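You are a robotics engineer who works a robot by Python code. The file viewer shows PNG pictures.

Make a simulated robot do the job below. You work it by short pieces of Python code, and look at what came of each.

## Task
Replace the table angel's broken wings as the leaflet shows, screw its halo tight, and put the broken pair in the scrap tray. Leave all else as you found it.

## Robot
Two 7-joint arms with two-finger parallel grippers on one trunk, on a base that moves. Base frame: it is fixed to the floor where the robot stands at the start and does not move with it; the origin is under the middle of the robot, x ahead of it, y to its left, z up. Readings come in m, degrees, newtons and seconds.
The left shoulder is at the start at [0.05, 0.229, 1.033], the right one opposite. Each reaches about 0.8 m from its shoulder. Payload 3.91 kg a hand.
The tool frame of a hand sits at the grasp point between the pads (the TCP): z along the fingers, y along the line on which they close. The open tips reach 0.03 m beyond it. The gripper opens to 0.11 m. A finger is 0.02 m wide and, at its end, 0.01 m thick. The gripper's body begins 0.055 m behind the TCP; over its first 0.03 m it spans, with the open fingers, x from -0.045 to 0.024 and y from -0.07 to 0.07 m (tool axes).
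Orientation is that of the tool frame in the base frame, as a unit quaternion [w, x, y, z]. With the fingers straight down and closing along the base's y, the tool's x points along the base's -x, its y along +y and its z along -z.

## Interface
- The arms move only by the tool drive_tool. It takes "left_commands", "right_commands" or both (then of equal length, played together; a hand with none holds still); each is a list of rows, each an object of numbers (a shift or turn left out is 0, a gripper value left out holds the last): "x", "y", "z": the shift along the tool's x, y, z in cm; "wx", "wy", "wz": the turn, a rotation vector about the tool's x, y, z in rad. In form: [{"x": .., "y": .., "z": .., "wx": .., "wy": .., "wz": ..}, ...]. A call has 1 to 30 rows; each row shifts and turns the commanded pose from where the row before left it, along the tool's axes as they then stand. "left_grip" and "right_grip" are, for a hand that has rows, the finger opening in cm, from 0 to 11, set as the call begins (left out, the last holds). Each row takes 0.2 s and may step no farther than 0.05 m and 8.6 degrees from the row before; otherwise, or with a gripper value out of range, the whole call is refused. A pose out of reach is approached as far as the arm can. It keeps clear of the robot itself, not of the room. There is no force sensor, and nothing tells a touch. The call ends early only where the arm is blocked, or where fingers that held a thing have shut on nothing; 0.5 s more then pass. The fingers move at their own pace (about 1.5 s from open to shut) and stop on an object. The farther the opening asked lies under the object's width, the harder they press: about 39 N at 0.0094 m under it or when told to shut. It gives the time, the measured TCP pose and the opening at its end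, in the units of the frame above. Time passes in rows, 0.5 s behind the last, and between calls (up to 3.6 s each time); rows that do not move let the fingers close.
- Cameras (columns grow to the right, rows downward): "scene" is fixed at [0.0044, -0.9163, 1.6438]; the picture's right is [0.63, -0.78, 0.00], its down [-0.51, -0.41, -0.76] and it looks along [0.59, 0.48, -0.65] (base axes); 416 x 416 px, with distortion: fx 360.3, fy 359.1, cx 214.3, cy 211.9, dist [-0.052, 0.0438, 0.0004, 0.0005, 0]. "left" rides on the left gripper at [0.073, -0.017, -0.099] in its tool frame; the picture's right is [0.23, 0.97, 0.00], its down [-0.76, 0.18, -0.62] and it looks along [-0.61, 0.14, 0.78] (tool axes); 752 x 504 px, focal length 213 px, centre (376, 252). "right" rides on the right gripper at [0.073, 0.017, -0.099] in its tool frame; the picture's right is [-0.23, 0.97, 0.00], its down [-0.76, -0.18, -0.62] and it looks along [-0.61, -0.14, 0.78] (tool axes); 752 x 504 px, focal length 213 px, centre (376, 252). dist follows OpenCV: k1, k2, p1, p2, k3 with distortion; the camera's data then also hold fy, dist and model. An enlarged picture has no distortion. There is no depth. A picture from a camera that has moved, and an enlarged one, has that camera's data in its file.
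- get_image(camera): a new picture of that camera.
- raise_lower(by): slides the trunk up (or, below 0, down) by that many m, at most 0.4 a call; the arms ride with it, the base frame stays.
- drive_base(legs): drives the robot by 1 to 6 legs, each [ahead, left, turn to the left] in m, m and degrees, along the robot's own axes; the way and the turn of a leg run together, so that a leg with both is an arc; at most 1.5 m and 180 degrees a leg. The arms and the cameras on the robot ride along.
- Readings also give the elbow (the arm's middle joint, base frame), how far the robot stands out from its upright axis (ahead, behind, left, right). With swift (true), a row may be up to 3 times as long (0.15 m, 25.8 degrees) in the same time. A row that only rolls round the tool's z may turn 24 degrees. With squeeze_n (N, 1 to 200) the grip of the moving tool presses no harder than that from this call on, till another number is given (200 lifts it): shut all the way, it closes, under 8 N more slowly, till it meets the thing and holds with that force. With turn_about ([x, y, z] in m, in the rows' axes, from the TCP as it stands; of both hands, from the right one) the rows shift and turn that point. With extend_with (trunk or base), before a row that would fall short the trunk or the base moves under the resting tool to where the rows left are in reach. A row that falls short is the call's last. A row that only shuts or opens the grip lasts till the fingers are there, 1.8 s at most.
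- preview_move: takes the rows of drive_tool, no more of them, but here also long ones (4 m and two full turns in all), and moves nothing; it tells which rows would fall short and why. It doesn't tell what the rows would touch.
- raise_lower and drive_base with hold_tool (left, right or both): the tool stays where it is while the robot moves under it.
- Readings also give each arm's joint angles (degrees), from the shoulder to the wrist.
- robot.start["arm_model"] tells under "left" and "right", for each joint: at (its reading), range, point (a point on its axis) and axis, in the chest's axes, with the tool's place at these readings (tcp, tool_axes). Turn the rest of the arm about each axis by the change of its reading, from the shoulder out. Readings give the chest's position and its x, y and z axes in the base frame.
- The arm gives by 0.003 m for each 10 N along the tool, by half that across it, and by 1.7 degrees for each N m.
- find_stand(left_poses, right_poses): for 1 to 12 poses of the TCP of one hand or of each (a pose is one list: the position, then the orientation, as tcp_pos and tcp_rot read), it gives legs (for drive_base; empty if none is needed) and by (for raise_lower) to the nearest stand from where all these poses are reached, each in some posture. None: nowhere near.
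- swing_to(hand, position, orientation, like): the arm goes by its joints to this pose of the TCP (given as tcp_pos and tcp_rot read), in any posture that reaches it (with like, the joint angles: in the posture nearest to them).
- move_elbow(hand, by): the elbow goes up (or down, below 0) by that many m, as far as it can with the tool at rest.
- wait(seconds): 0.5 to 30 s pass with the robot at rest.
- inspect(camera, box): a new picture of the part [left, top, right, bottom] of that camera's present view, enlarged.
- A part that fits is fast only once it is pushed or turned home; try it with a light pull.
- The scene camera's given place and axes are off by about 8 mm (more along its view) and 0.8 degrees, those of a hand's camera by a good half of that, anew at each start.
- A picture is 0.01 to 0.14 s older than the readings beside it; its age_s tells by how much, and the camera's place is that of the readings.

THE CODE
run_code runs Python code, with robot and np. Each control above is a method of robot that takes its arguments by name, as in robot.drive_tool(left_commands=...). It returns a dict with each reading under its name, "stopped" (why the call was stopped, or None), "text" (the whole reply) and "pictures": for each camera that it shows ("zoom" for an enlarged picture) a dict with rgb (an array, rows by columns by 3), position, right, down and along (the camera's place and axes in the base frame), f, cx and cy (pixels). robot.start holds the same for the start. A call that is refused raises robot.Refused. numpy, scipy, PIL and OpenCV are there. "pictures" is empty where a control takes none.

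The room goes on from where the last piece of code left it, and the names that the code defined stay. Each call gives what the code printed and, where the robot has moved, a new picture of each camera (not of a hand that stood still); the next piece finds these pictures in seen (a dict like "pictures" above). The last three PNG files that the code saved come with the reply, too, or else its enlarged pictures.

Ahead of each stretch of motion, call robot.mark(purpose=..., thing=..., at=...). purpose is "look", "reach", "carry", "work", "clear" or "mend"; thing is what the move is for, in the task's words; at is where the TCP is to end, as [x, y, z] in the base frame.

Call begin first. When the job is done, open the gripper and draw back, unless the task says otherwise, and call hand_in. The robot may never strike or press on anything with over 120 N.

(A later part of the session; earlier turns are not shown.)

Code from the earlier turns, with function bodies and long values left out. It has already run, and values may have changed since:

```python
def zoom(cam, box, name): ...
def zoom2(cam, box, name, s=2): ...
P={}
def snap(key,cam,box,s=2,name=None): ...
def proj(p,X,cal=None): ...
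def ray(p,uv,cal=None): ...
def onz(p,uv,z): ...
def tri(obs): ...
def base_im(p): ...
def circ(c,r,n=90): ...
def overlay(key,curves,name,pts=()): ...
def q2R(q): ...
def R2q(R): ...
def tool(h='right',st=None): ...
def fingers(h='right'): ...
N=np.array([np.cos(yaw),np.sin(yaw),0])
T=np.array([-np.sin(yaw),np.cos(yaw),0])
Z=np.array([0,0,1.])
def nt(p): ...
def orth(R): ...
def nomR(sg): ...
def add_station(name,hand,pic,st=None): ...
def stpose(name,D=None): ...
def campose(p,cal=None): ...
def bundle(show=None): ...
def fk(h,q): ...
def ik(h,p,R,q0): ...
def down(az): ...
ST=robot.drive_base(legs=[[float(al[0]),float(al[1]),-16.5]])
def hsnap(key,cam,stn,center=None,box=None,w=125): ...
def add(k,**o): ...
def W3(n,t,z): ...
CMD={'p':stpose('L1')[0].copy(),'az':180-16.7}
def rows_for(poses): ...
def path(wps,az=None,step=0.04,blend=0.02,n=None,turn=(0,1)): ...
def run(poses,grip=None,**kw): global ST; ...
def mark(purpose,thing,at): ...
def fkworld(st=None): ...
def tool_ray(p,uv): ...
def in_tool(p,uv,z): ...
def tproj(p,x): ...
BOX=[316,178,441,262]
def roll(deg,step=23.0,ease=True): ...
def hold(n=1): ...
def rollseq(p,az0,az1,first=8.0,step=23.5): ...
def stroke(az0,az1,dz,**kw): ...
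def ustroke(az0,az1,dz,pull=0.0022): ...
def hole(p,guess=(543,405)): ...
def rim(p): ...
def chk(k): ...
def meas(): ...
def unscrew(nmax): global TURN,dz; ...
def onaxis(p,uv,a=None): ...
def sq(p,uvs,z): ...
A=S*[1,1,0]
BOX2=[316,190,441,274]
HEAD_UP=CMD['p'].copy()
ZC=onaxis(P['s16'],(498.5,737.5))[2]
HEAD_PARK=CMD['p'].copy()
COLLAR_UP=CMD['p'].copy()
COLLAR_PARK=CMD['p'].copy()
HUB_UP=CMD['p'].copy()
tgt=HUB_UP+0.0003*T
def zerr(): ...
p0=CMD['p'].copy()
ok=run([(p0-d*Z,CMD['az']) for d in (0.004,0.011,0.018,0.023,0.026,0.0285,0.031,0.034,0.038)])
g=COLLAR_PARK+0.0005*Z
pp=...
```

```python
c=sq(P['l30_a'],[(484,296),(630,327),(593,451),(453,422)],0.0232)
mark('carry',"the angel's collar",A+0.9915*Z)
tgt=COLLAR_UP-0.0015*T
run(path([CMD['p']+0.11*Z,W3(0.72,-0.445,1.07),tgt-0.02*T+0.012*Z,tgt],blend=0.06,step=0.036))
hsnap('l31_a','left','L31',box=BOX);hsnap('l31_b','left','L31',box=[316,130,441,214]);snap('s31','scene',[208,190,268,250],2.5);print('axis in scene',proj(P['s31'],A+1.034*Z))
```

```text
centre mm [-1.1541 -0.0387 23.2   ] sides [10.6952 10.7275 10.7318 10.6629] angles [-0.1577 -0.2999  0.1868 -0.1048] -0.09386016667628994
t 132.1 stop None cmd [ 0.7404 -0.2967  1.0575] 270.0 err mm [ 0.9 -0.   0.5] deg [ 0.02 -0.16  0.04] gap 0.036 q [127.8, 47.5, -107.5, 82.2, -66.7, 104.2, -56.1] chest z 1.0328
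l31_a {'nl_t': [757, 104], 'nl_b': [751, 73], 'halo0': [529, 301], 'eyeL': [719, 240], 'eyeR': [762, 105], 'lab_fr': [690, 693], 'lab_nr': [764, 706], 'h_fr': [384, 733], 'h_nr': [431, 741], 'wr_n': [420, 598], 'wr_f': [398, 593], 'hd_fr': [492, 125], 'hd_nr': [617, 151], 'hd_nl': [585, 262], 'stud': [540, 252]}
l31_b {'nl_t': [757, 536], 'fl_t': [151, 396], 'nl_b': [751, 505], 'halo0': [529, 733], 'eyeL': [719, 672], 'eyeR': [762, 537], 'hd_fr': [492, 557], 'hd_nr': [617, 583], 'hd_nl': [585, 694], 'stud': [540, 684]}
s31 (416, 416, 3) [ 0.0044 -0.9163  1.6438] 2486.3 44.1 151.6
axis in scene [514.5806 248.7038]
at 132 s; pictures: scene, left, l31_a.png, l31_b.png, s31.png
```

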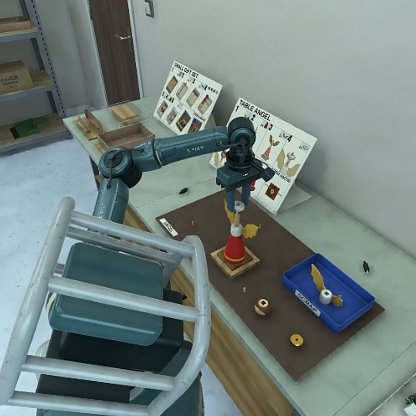

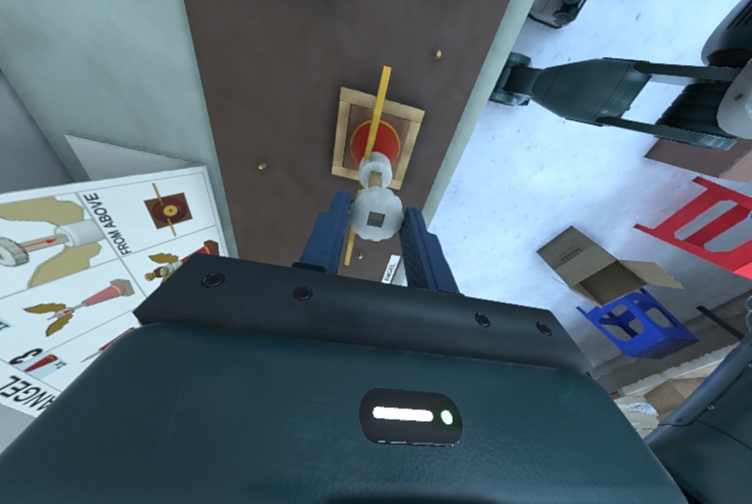

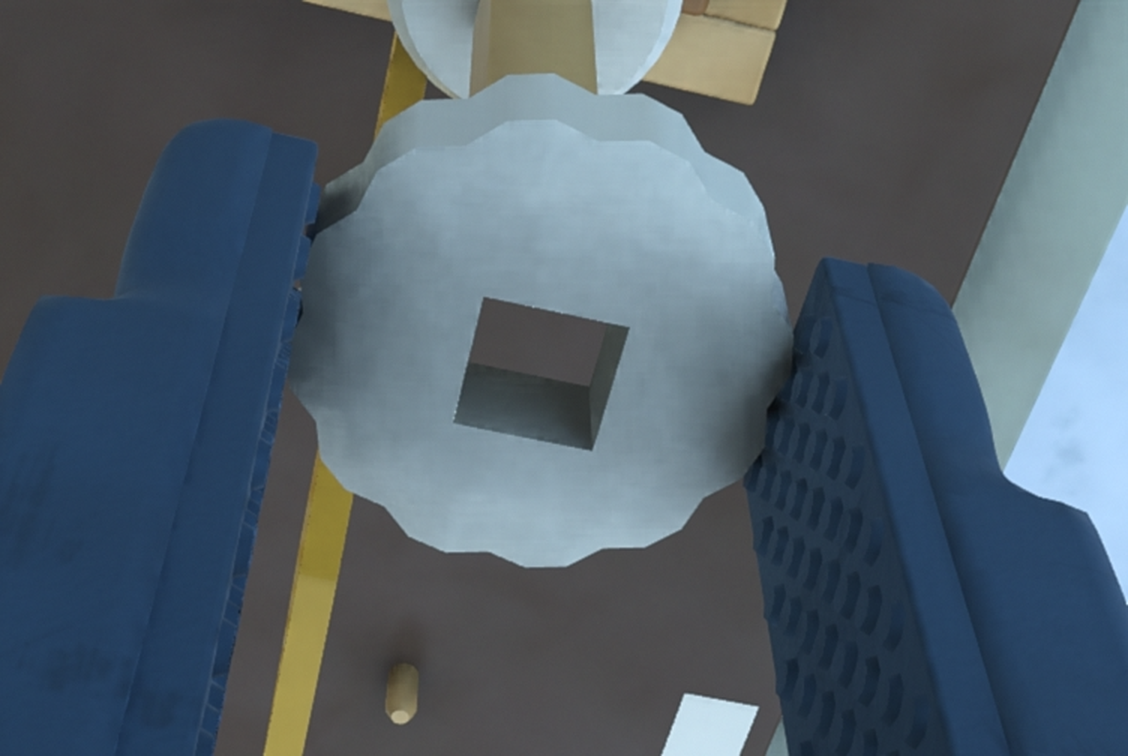

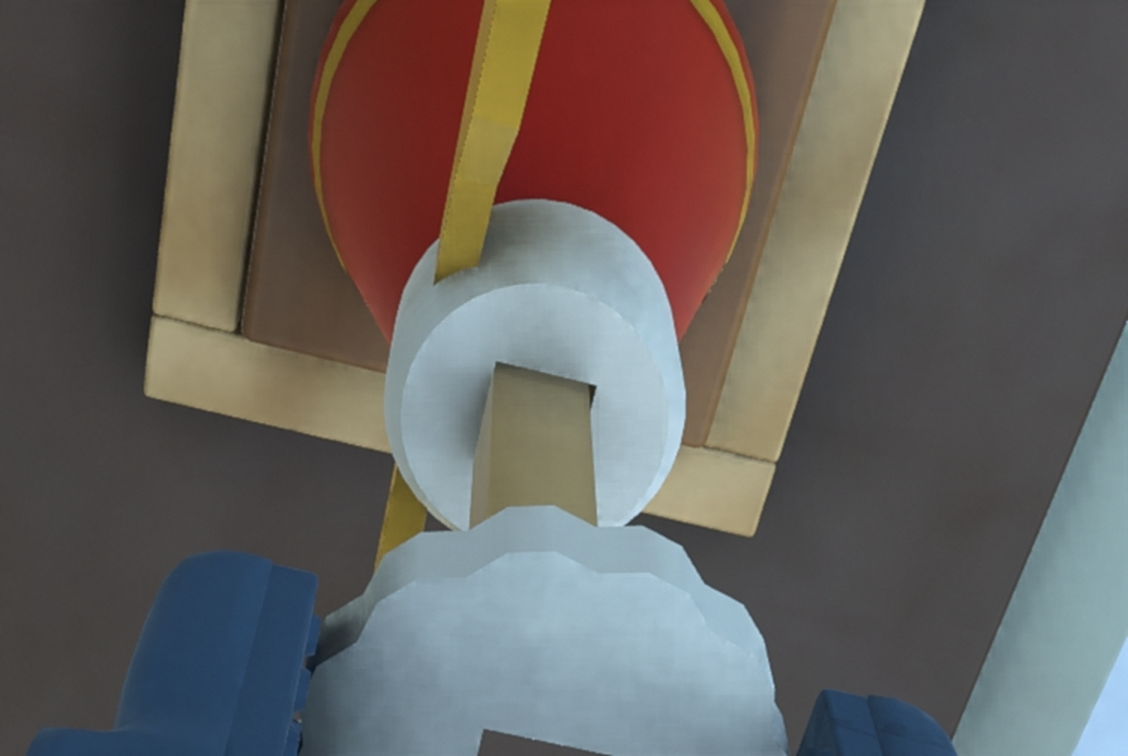

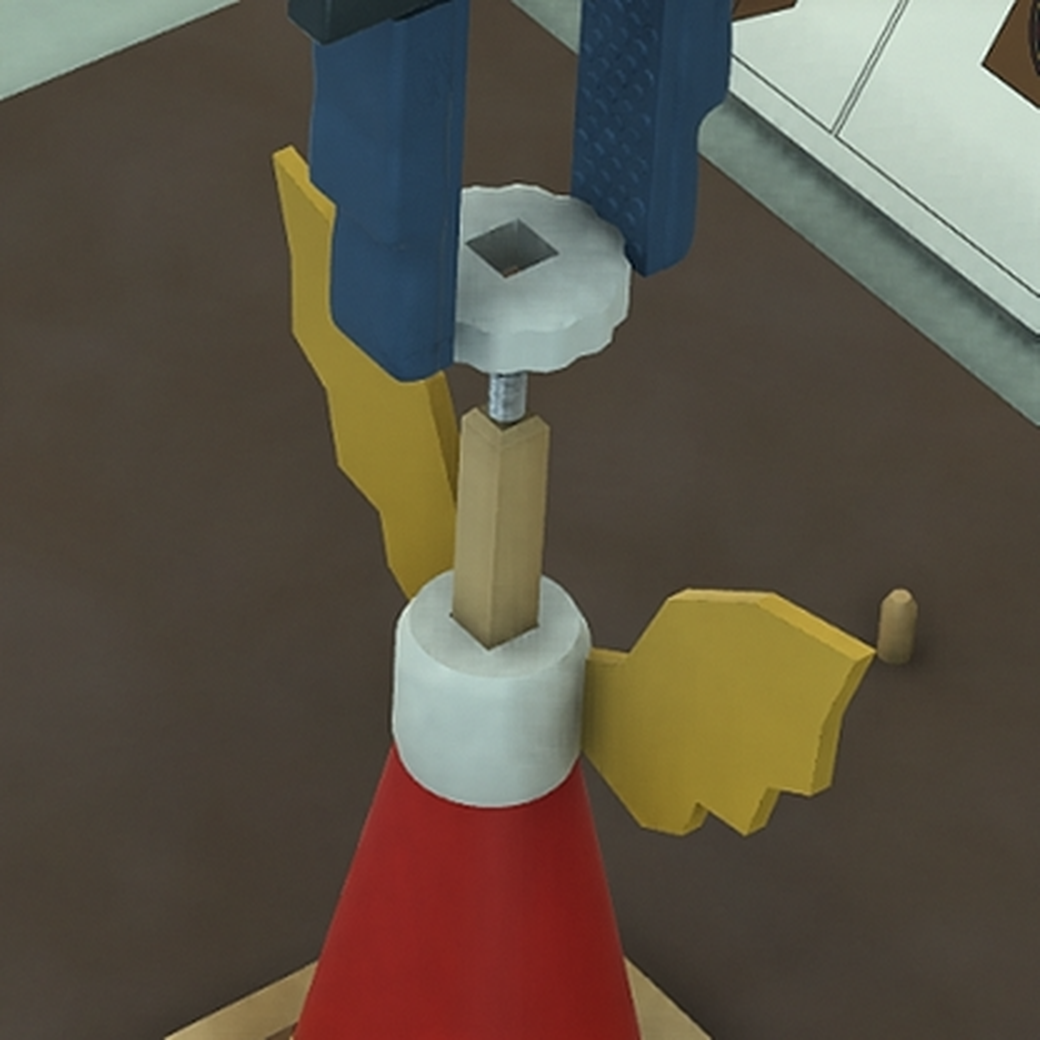

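```python
p0=CMD['p']-0.0007*T
run([(p0-d*Z,CMD['az']) for d in (0.003,0.009,0.015,0.019)])
hsnap('l32_a','left','L32',box=BOX);snap('s32','scene',[208,190,268,250],2.5);print('axis in scene',proj(P['s32'],A+1.0153*Z))
```

```text
t 133.1 stop None cmd [ 0.7404 -0.2974  1.0385] 270.0 err mm [-0.9  0.5  0.8] deg [ 0.02 -0.16  0.13] gap 0.036 q [126.2, 48.9, -107.8, 84.9, -67.8, 102.1, -55.1] chest z 1.0328
l32_a {'nl_t': [755, 154], 'fl_t': [121, 9], 'nl_b': [750, 120], 'halo0': [506, 444], 'eyeL': [716, 350], 'eyeR': [764, 209], 'lab_fr': [685, 750], 'wr_n': [403, 670], 'wr_f': [380, 665], 'hd_fr': [468, 241], 'hd_nr': [605, 269], 'hd_nl': [570, 386], 'stud': [519, 385]}
s32 (416, 416, 3) [ 0.0044 -0.9163  1.6438] 2486.3 44.1 151.6
axis in scene [509.4958 340.9291]
at 133 s; pictures: scene, left, l32_a.png, s32.png
```

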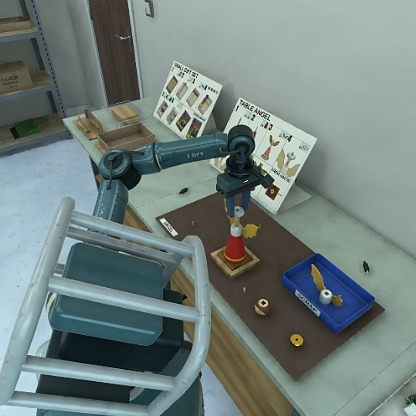

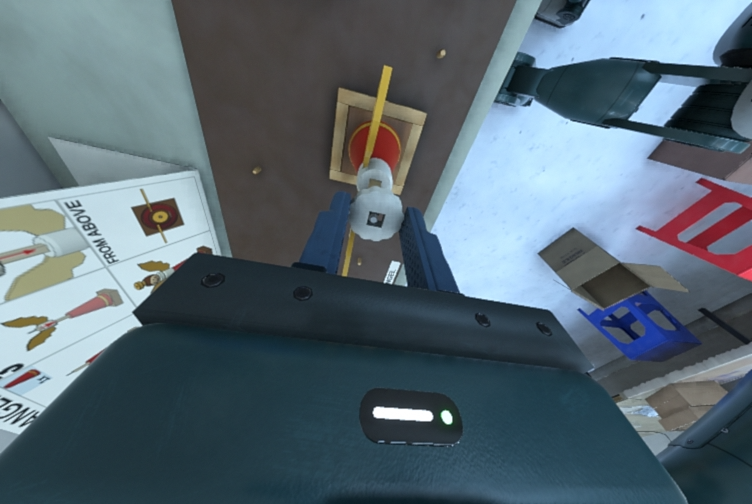

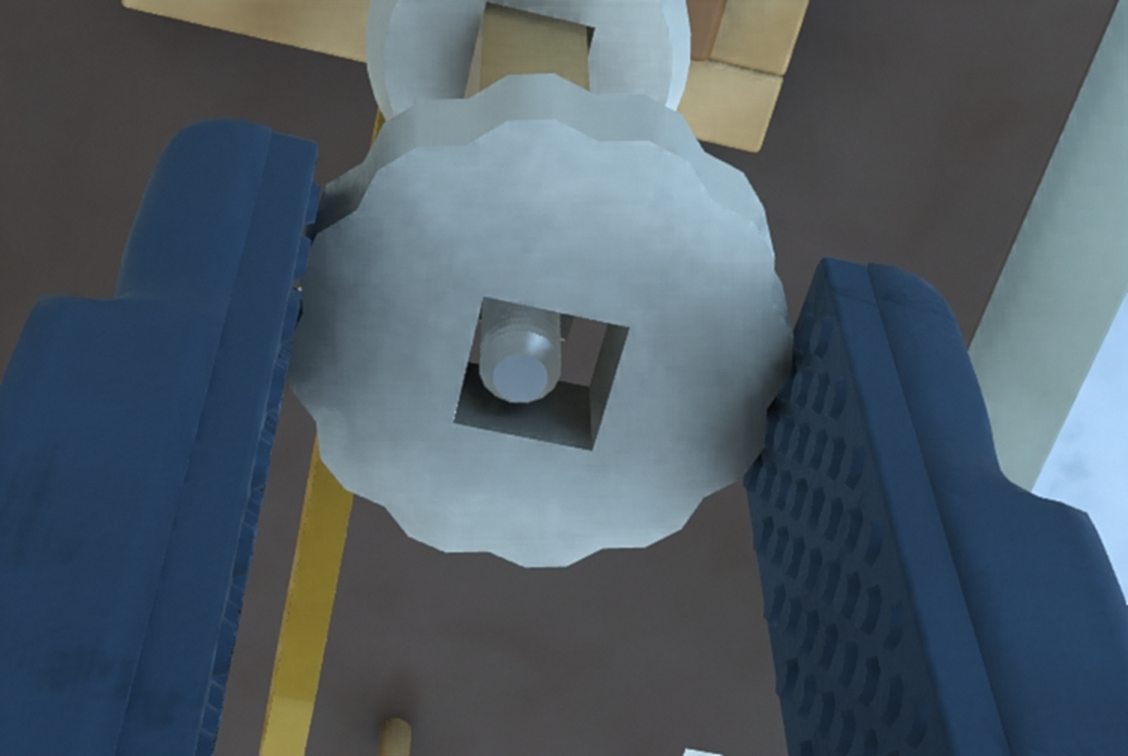

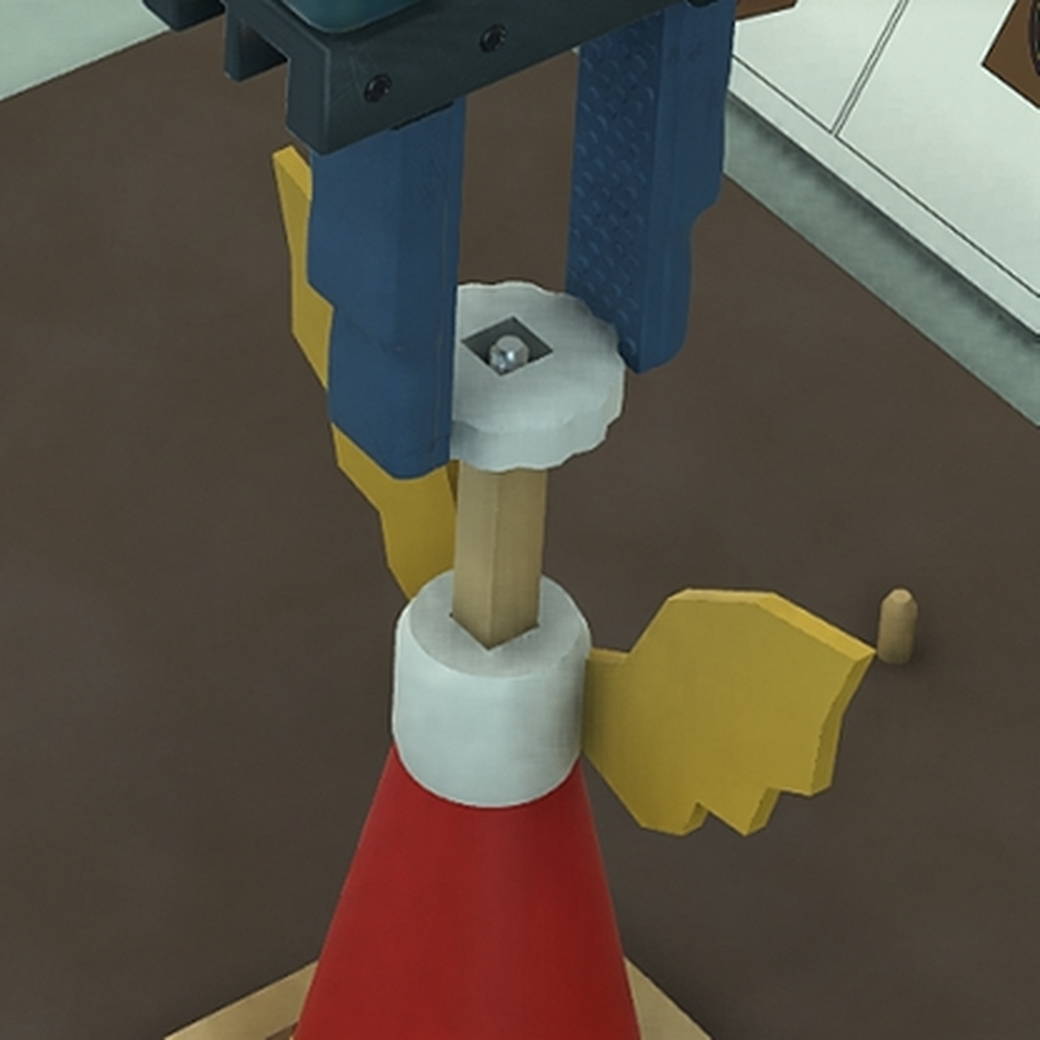

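```python
p0=CMD['p']+0.0010*N+0.0005*T
run([(p0-d*Z,CMD['az']) for d in (0.001,0.003)])
hsnap('l33_a','left','L33',box=BOX);snap('s33','scene',[208,190,268,250],2.5);
```

```text
t 133.8 stop None cmd [ 0.7414 -0.2969  1.0355] 270.0 err mm [-1.5 -0.2 -0.3] deg [ 0.02 -0.16  0.13] gap 0.036 q [125.8, 48.9, -107.9, 84.9, -68.0, 101.8, -55.1] chest z 1.0328
l33_a {'nl_t': [765, 165], 'fl_t': [125, 19], 'nl_b': [759, 130], 'halo0': [521, 475], 'eyeL': [732, 373], 'eyeR': [781, 231], 'wr_n': [410, 685], 'wr_f': [386, 680], 'hd_fr': [481, 266], 'hd_nr': [621, 294], 'hd_nl': [585, 412], 'stud': [534, 413]}
s33 (416, 416, 3) [ 0.0044 -0.9163  1.6438] 2486.3 44.1 151.6
at 134 s; pictures: scene, left, l33_a.png, s33.png
```

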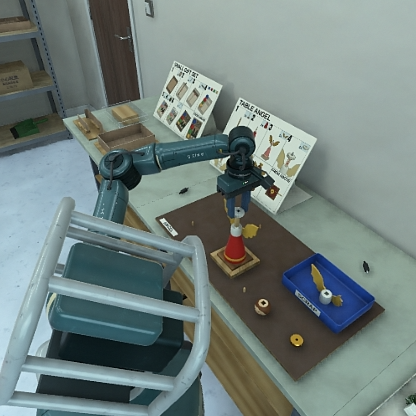

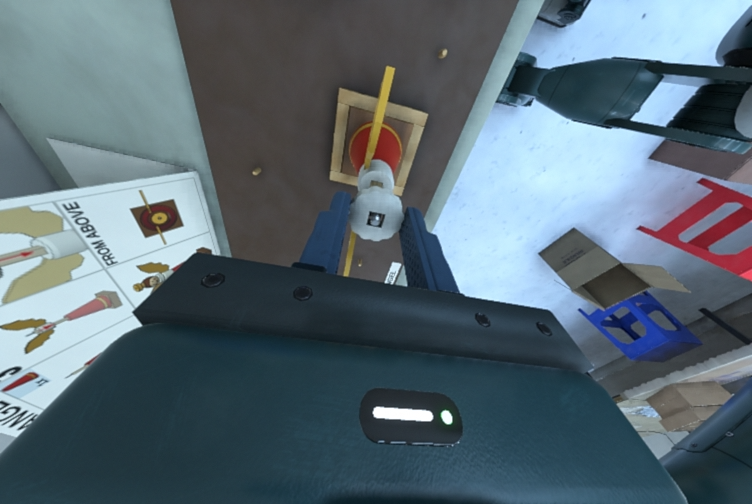

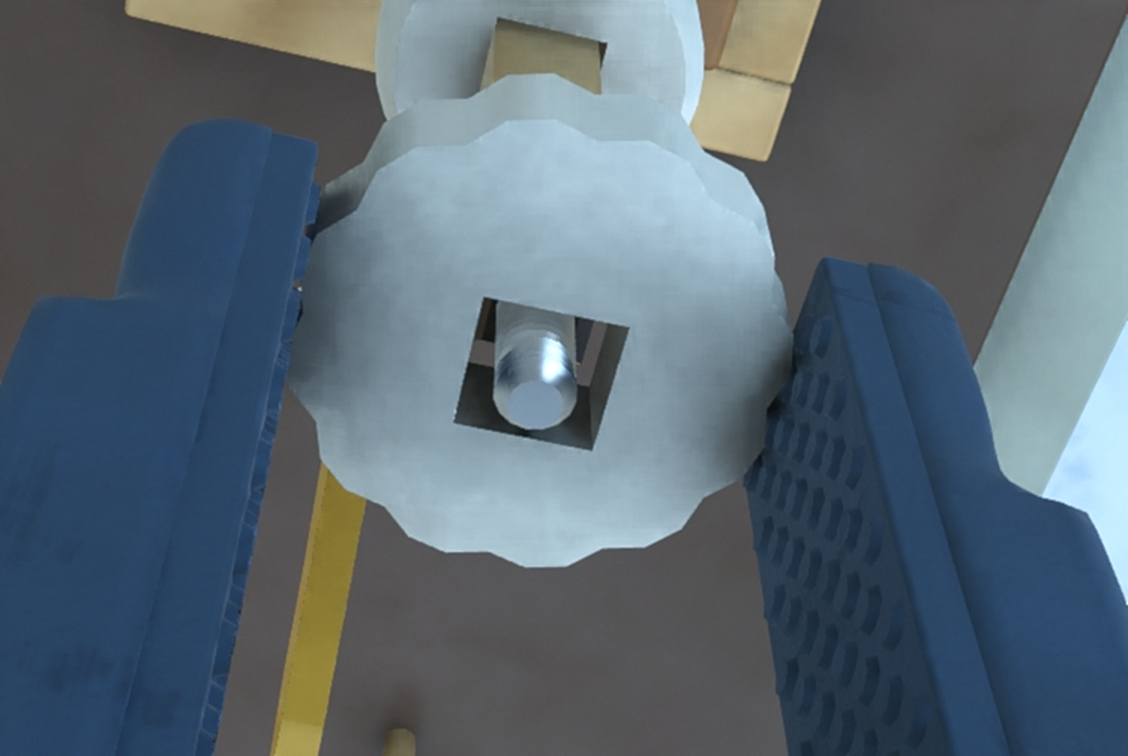

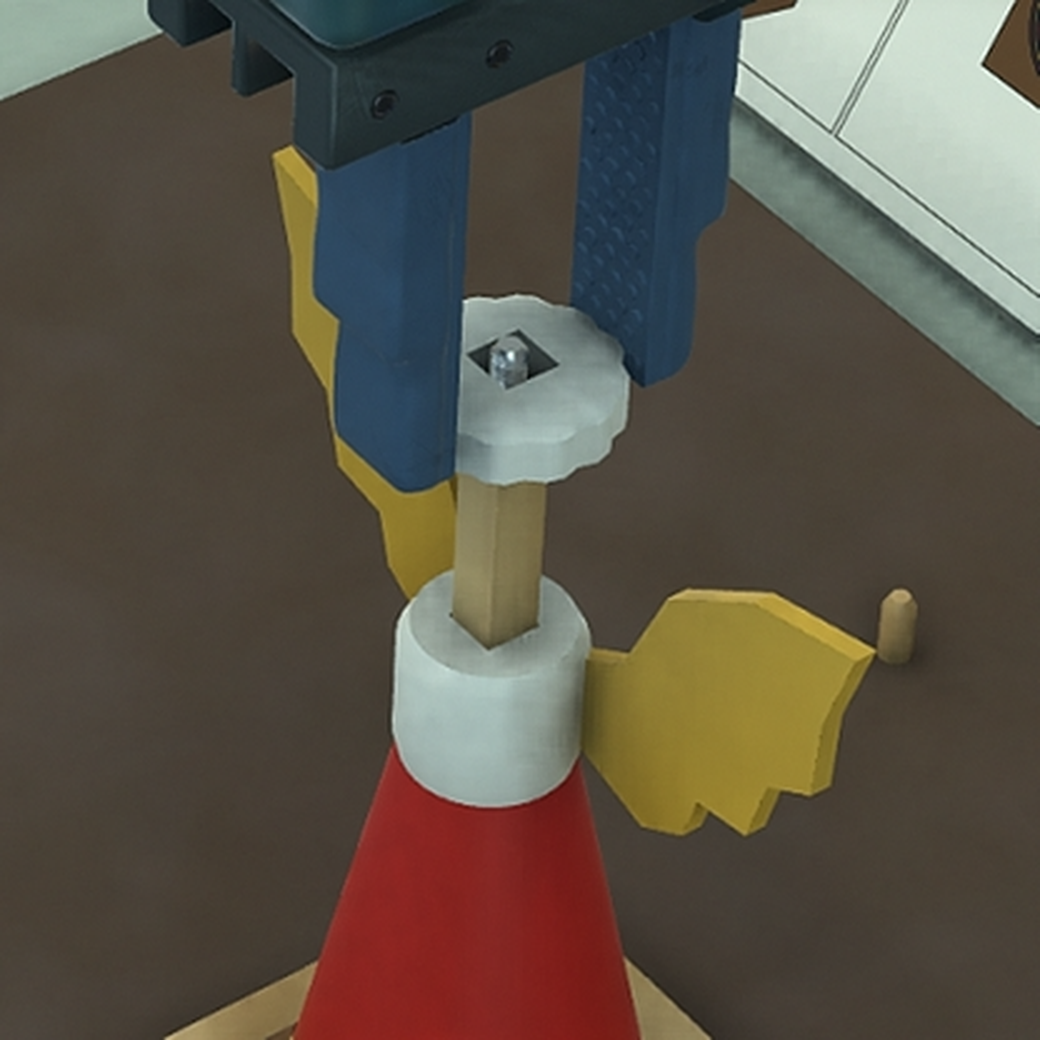

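```python
p0=CMD['p']+0.0006*T
ok=run([(p0-d*Z,CMD['az']) for d in (0.001,0.003,0.005,0.007,0.0095,0.013)])
if ok and zerr()<0.002:
    run(path([p0*[1,1,0]-0.0003*N+0.9905*Z],step=0.009))
hsnap('l34_a','left','L34',box=BOX);snap('s34','scene',[208,190,268,250],2.5);
```

```text
t 135.3 stop None cmd [ 0.7414 -0.2963  1.0225] 270.0 err mm [-0.2  0.4 -0. ] deg [ 0.02 -0.16  0.13] gap 0.036 q [125.8, 49.4, -109.8, 86.3, -68.0, 99.6, -55.1] chest z 1.0323
t 136.8 stop None cmd [ 0.7411 -0.2963  0.9905] 270.0 err mm [-1.2  0.8  0.4] deg [ 0.02 -0.16  0.13] gap 0.036 q [123.1, 51.2, -110.4, 89.6, -70.0, 96.2, -54.0] chest z 1.0324
l34_a {'nl_t': [791, 274], 'fl_t': [70, 115], 'nl_b': [783, 231], 'eyeL': [782, 675], 'eyeR': [849, 511], 'hd_fr': [459, 600], 'hd_nr': [645, 633]}
s34 (416, 416, 3) [ 0.0044 -0.9163  1.6438] 2486.3 44.1 151.6
at 137 s; pictures: scene, left, l34_a.png, s34.png
```

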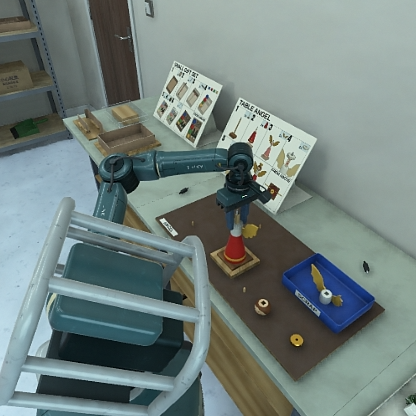

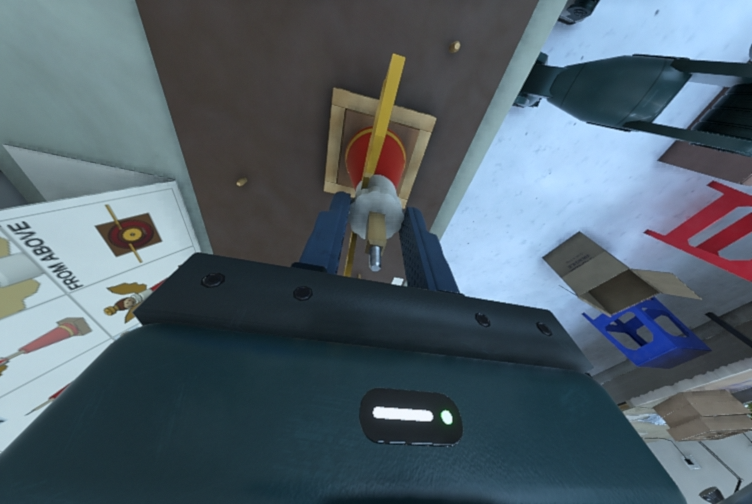

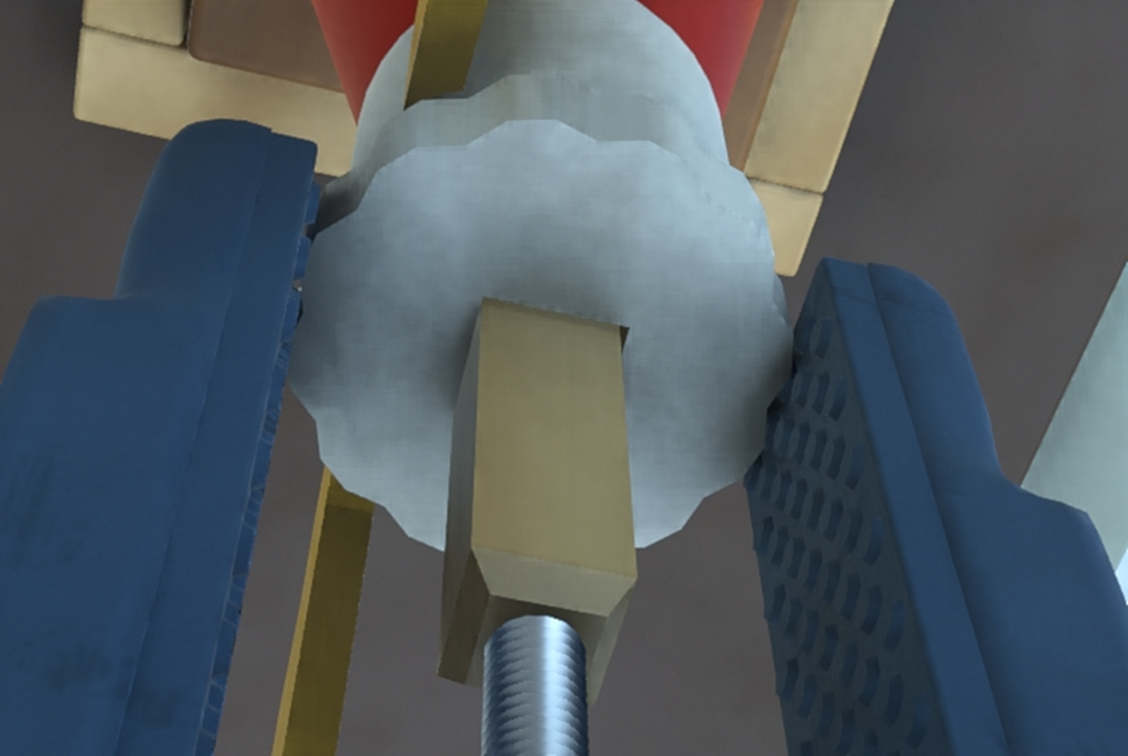

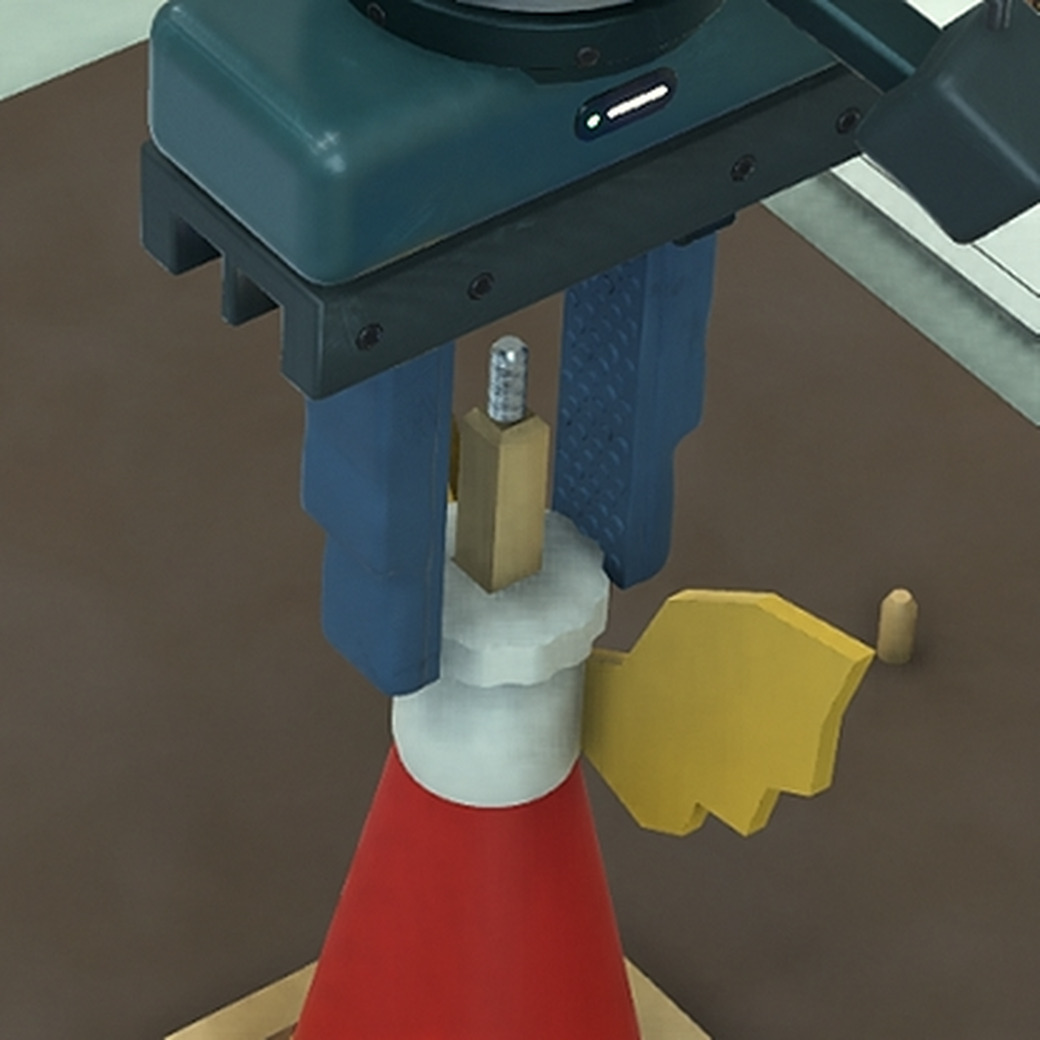

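```python
g=HEAD_PARK+0.0008*Z+0.0008*T
mark('reach',"the angel's head",g)
pp=path([CMD['p']*[1,1,0]+1.068*Z,W3(0.70,-0.465,1.06),g+0.09*Z,g+0.008*Z],blend=0.05,step=0.04)+[(g+0.003*Z,CMD['az']),(g,CMD['az'])]
if run(hold()+pp,grip=5.8): run(hold(2),grip=0.0)
hsnap('l35_a','left','L35',box=BOX2);
```

```text
t 141.4 stop None cmd [ 0.6923 -0.4843  0.8505] 270.0 err mm [0.5 0.9 0. ] deg [ 0.18 -0.14  0.13] gap 0.0581 q [111.2, 30.8, -114.9, 105.6, -75.6, 72.6, -21.1] chest z 1.0324
t 142.4 stop None cmd [ 0.6923 -0.4843  0.8505] 270.0 err mm [-0.1 -0.1  0.8] deg [ 0.18 -0.14  0.13] gap 0.0406 q [111.3, 30.8, -114.9, 105.7, -75.6, 72.6, -21.1] chest z 1.0324
l35_a {'peg2': [541, 244]}
at 142 s; pictures: scene, left, l35_a.png
```

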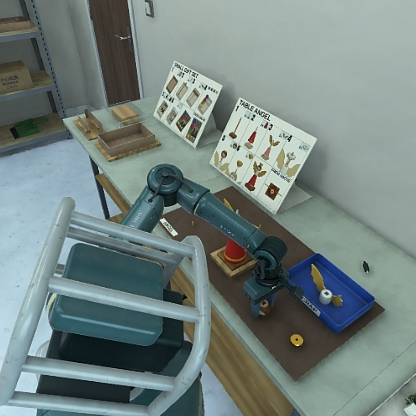

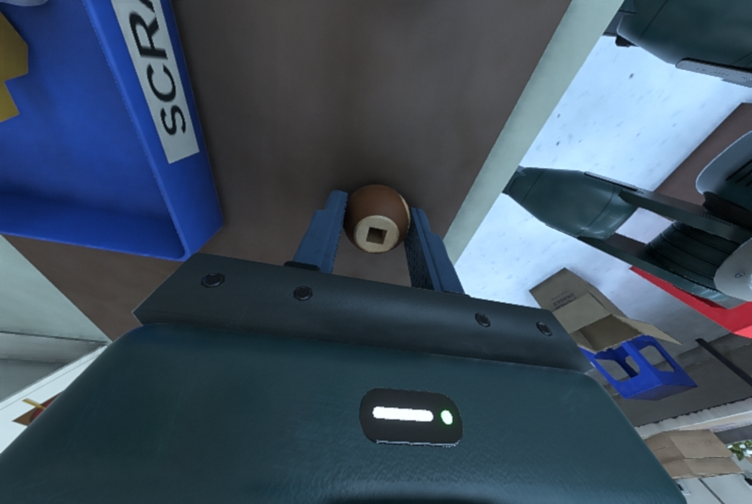

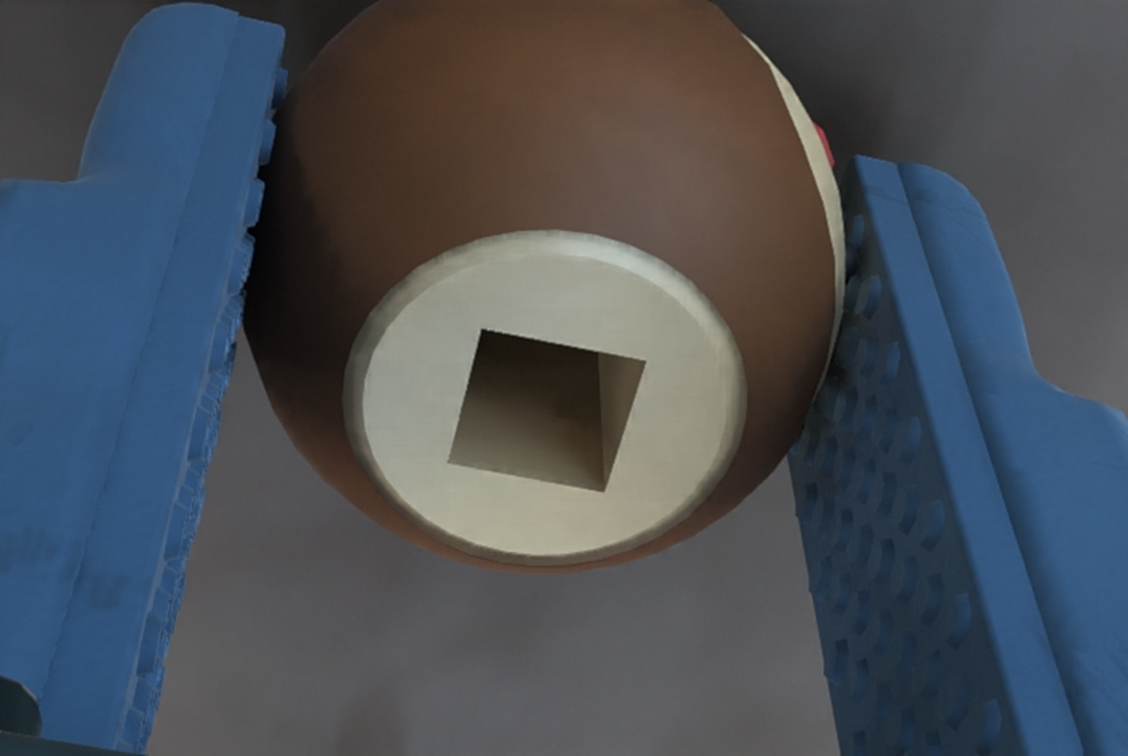

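```python
c=sq(P['l35_a'],[(481,328),(647,361),(605,492),(447,462)],0.0029)
mark('carry',"the angel's head",A+1.007*Z)
tgt=HEAD_UP*[1,1,0]+0.0005*T+0.0003*N
run(path([CMD['p']+0.12*Z,W3(0.705,-0.44,1.085),tgt+1.088*Z,tgt+1.056*Z],blend=0.06,step=0.036)+[(tgt+z*Z,CMD['az']) for z in (1.051,1.047,1.044)])
hsnap('l36_a','left','L36',box=BOX2);hsnap('l36_b','left','L36',box=[316,130,441,214]);snap('s36','scene',[208,180,268,240],2.5);print('axis in scene',proj(P['s36'],A+1.041*Z))
print(tproj(P['l36_b'],[c[0],c[1],1.044-ZC]))
tp,tR=stpose('L36'); overlay('l36_b',[circ([c[0],c[1],1.044-ZC],0.0185)@tR.T+tp],'l36_b.png')
```

```text
centre mm [ 0.0259 -0.0807  2.9   ] sides [10.6865 10.5718 10.692  10.5442] angles [-0.3042 -0.3351 -0.1561 -0.3053] -0.2751790177772744
t 146.7 stop None cmd [ 0.7411 -0.2954  1.044 ] 270.0 err mm [-0.4 -0.2  0.5] deg [ 0.18 -0.14  0.13] gap 0.0406 q [126.7, 48.4, -107.8, 83.7, -67.5, 102.9, -55.7] chest z 1.034
l36_a {'nl_t': [763, 23], 'halo0': [531, 278], 'eyeL': [732, 197], 'eyeR': [779, 56], 'lab_fr': [692, 618], 'lab_nr': [767, 632], 'h_nl': [417, 705], 'h_fl': [369, 697], 'h_fr': [378, 662], 'h_nr': [427, 670], 'wr_n': [416, 533], 'wr_f': [393, 528], 'hd_fr': [492, 84], 'hd_nr': [626, 111], 'hd_nl': [591, 227], 'stud': [543, 222]}
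l36_b {'nl_t': [763, 563], 'fl_t': [137, 419], 'nl_b': [757, 530], 'eyeL': [732, 737], 'eyeR': [779, 596], 'hd_fr': [492, 624], 'hd_nr': [626, 651]}
s36 (416, 416, 3) [ 0.0044 -0.9163  1.6438] 2486.3 44.1 221.3
axis in scene [516.5167 387.8376]
[540.1969 512.0579]
at 147 s; pictures: scene, left, l36_a.png, s36.png, l36_b.png
```

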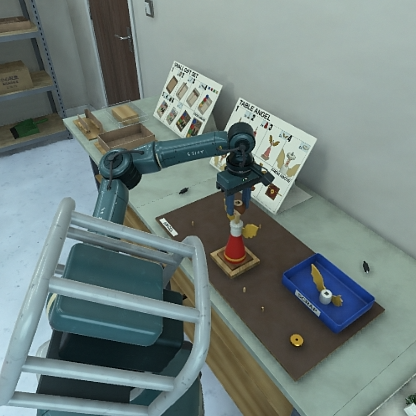

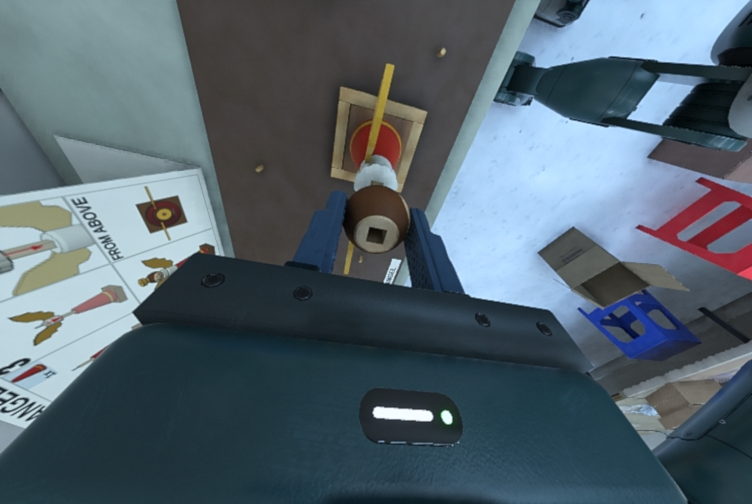

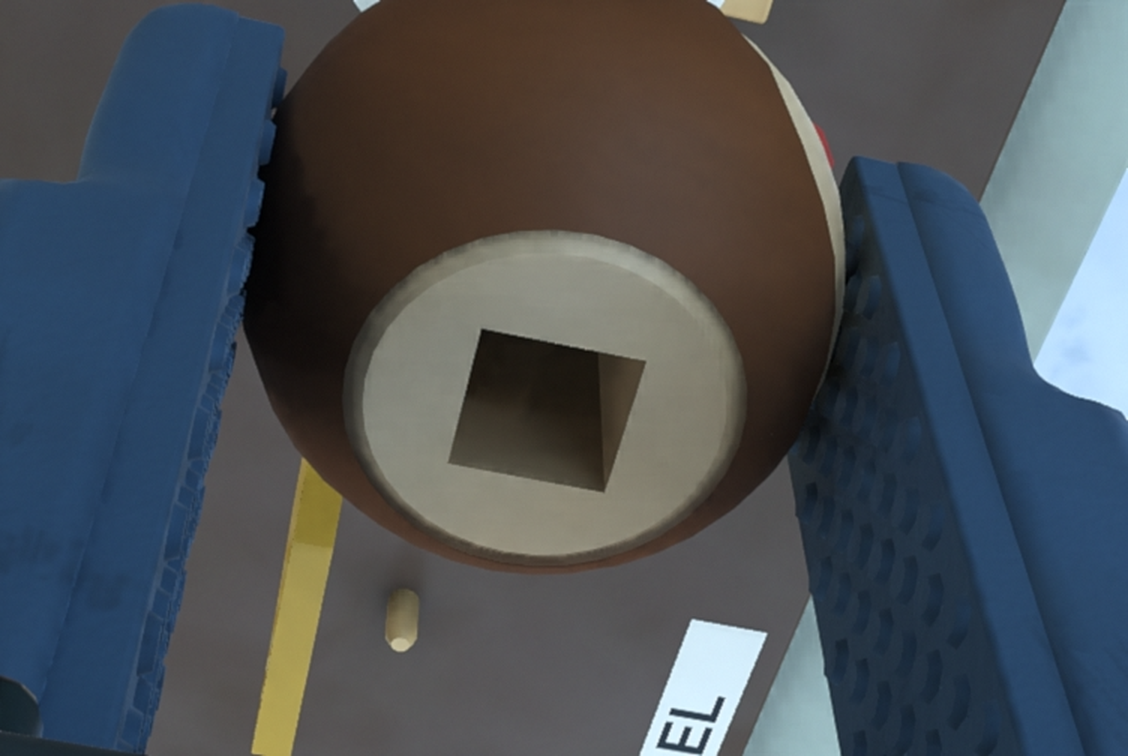

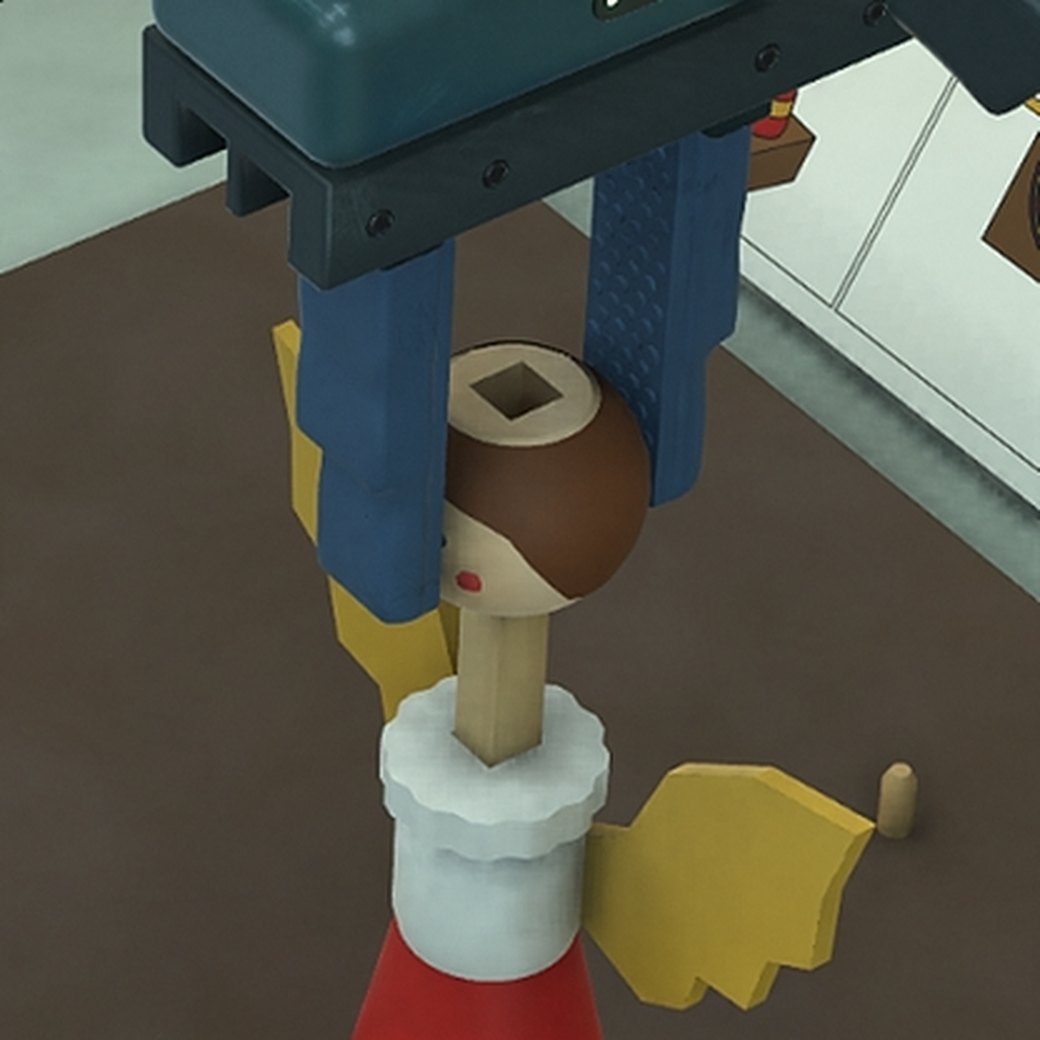

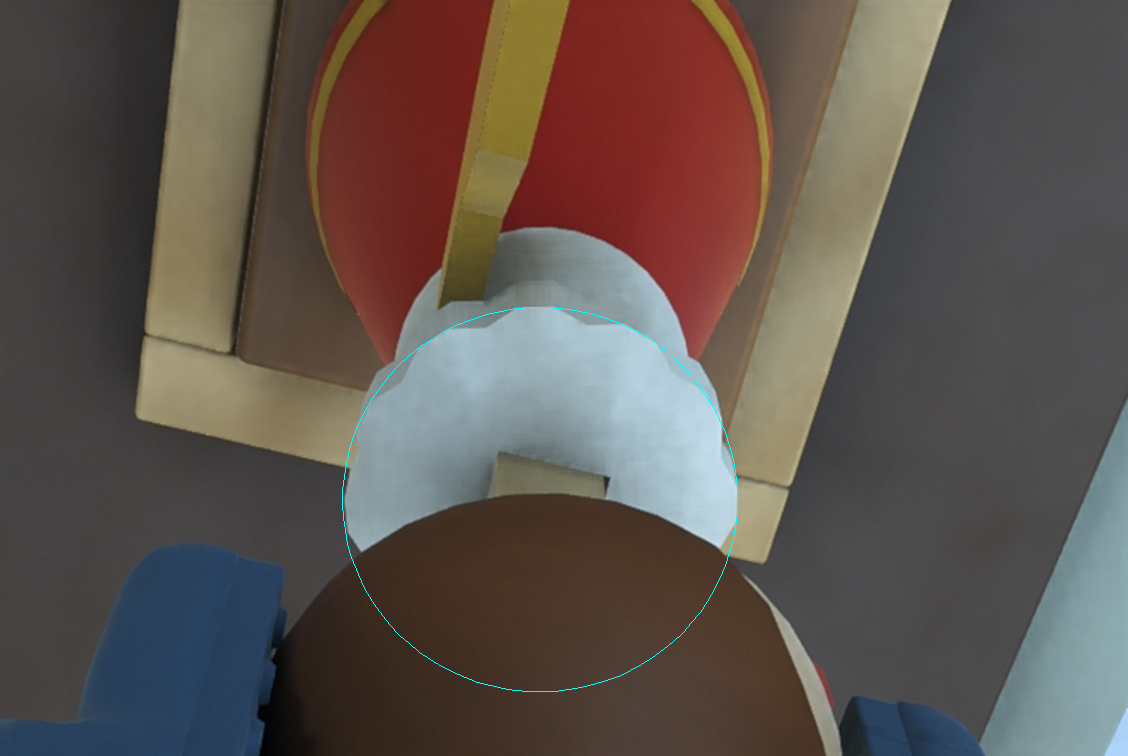

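```python
p0=CMD['p'].copy()
ok=run([(p0-d*Z,CMD['az']) for d in (0.002,0.005,0.0075,0.010,0.0125,0.016)])
if ok and zerr()<0.002:
    run(path([p0*[1,1,0]+1.0063*Z],step=0.008))
hsnap('l37_a','left','L37',box=BOX2);snap('s37','scene',[208,190,268,250],2.5);
```

```text
t 148.4 stop None cmd [ 0.7411 -0.2954  1.028 ] 270.0 err mm [ 0.3 -0.5  0.8] deg [ 0.18 -0.14  0.13] gap 0.0406 q [126.6, 49.1, -110.0, 85.6, -67.6, 100.3, -55.4] chest z 1.0344
t 149.4 stop None cmd [ 0.7411 -0.2954  1.0063] 270.0 err mm [-0.2 -0.3  0.9] deg [ 0.12 -0.23  0.04] gap 0.0406 q [124.8, 50.3, -110.3, 87.9, -68.9, 97.9, -54.6] chest z 1.0345
l37_a {'nl_t': [786, 124], 'nl_b': [779, 84], 'halo0': [526, 621], 'eyeL': [770, 444], 'eyeR': [829, 288], 'lab_fr': [704, 737], 'lab_nr': [785, 750], 'wr_n': [405, 684], 'wr_f': [379, 679], 'hd_fr': [478, 352], 'hd_nr': [644, 383], 'hd_nl': [601, 512], 'stud': [542, 535]}
s37 (416, 416, 3) [ 0.0044 -0.9163  1.6438] 2486.3 44.1 151.6
at 149 s; pictures: scene, left, l37_a.png, s37.png
```

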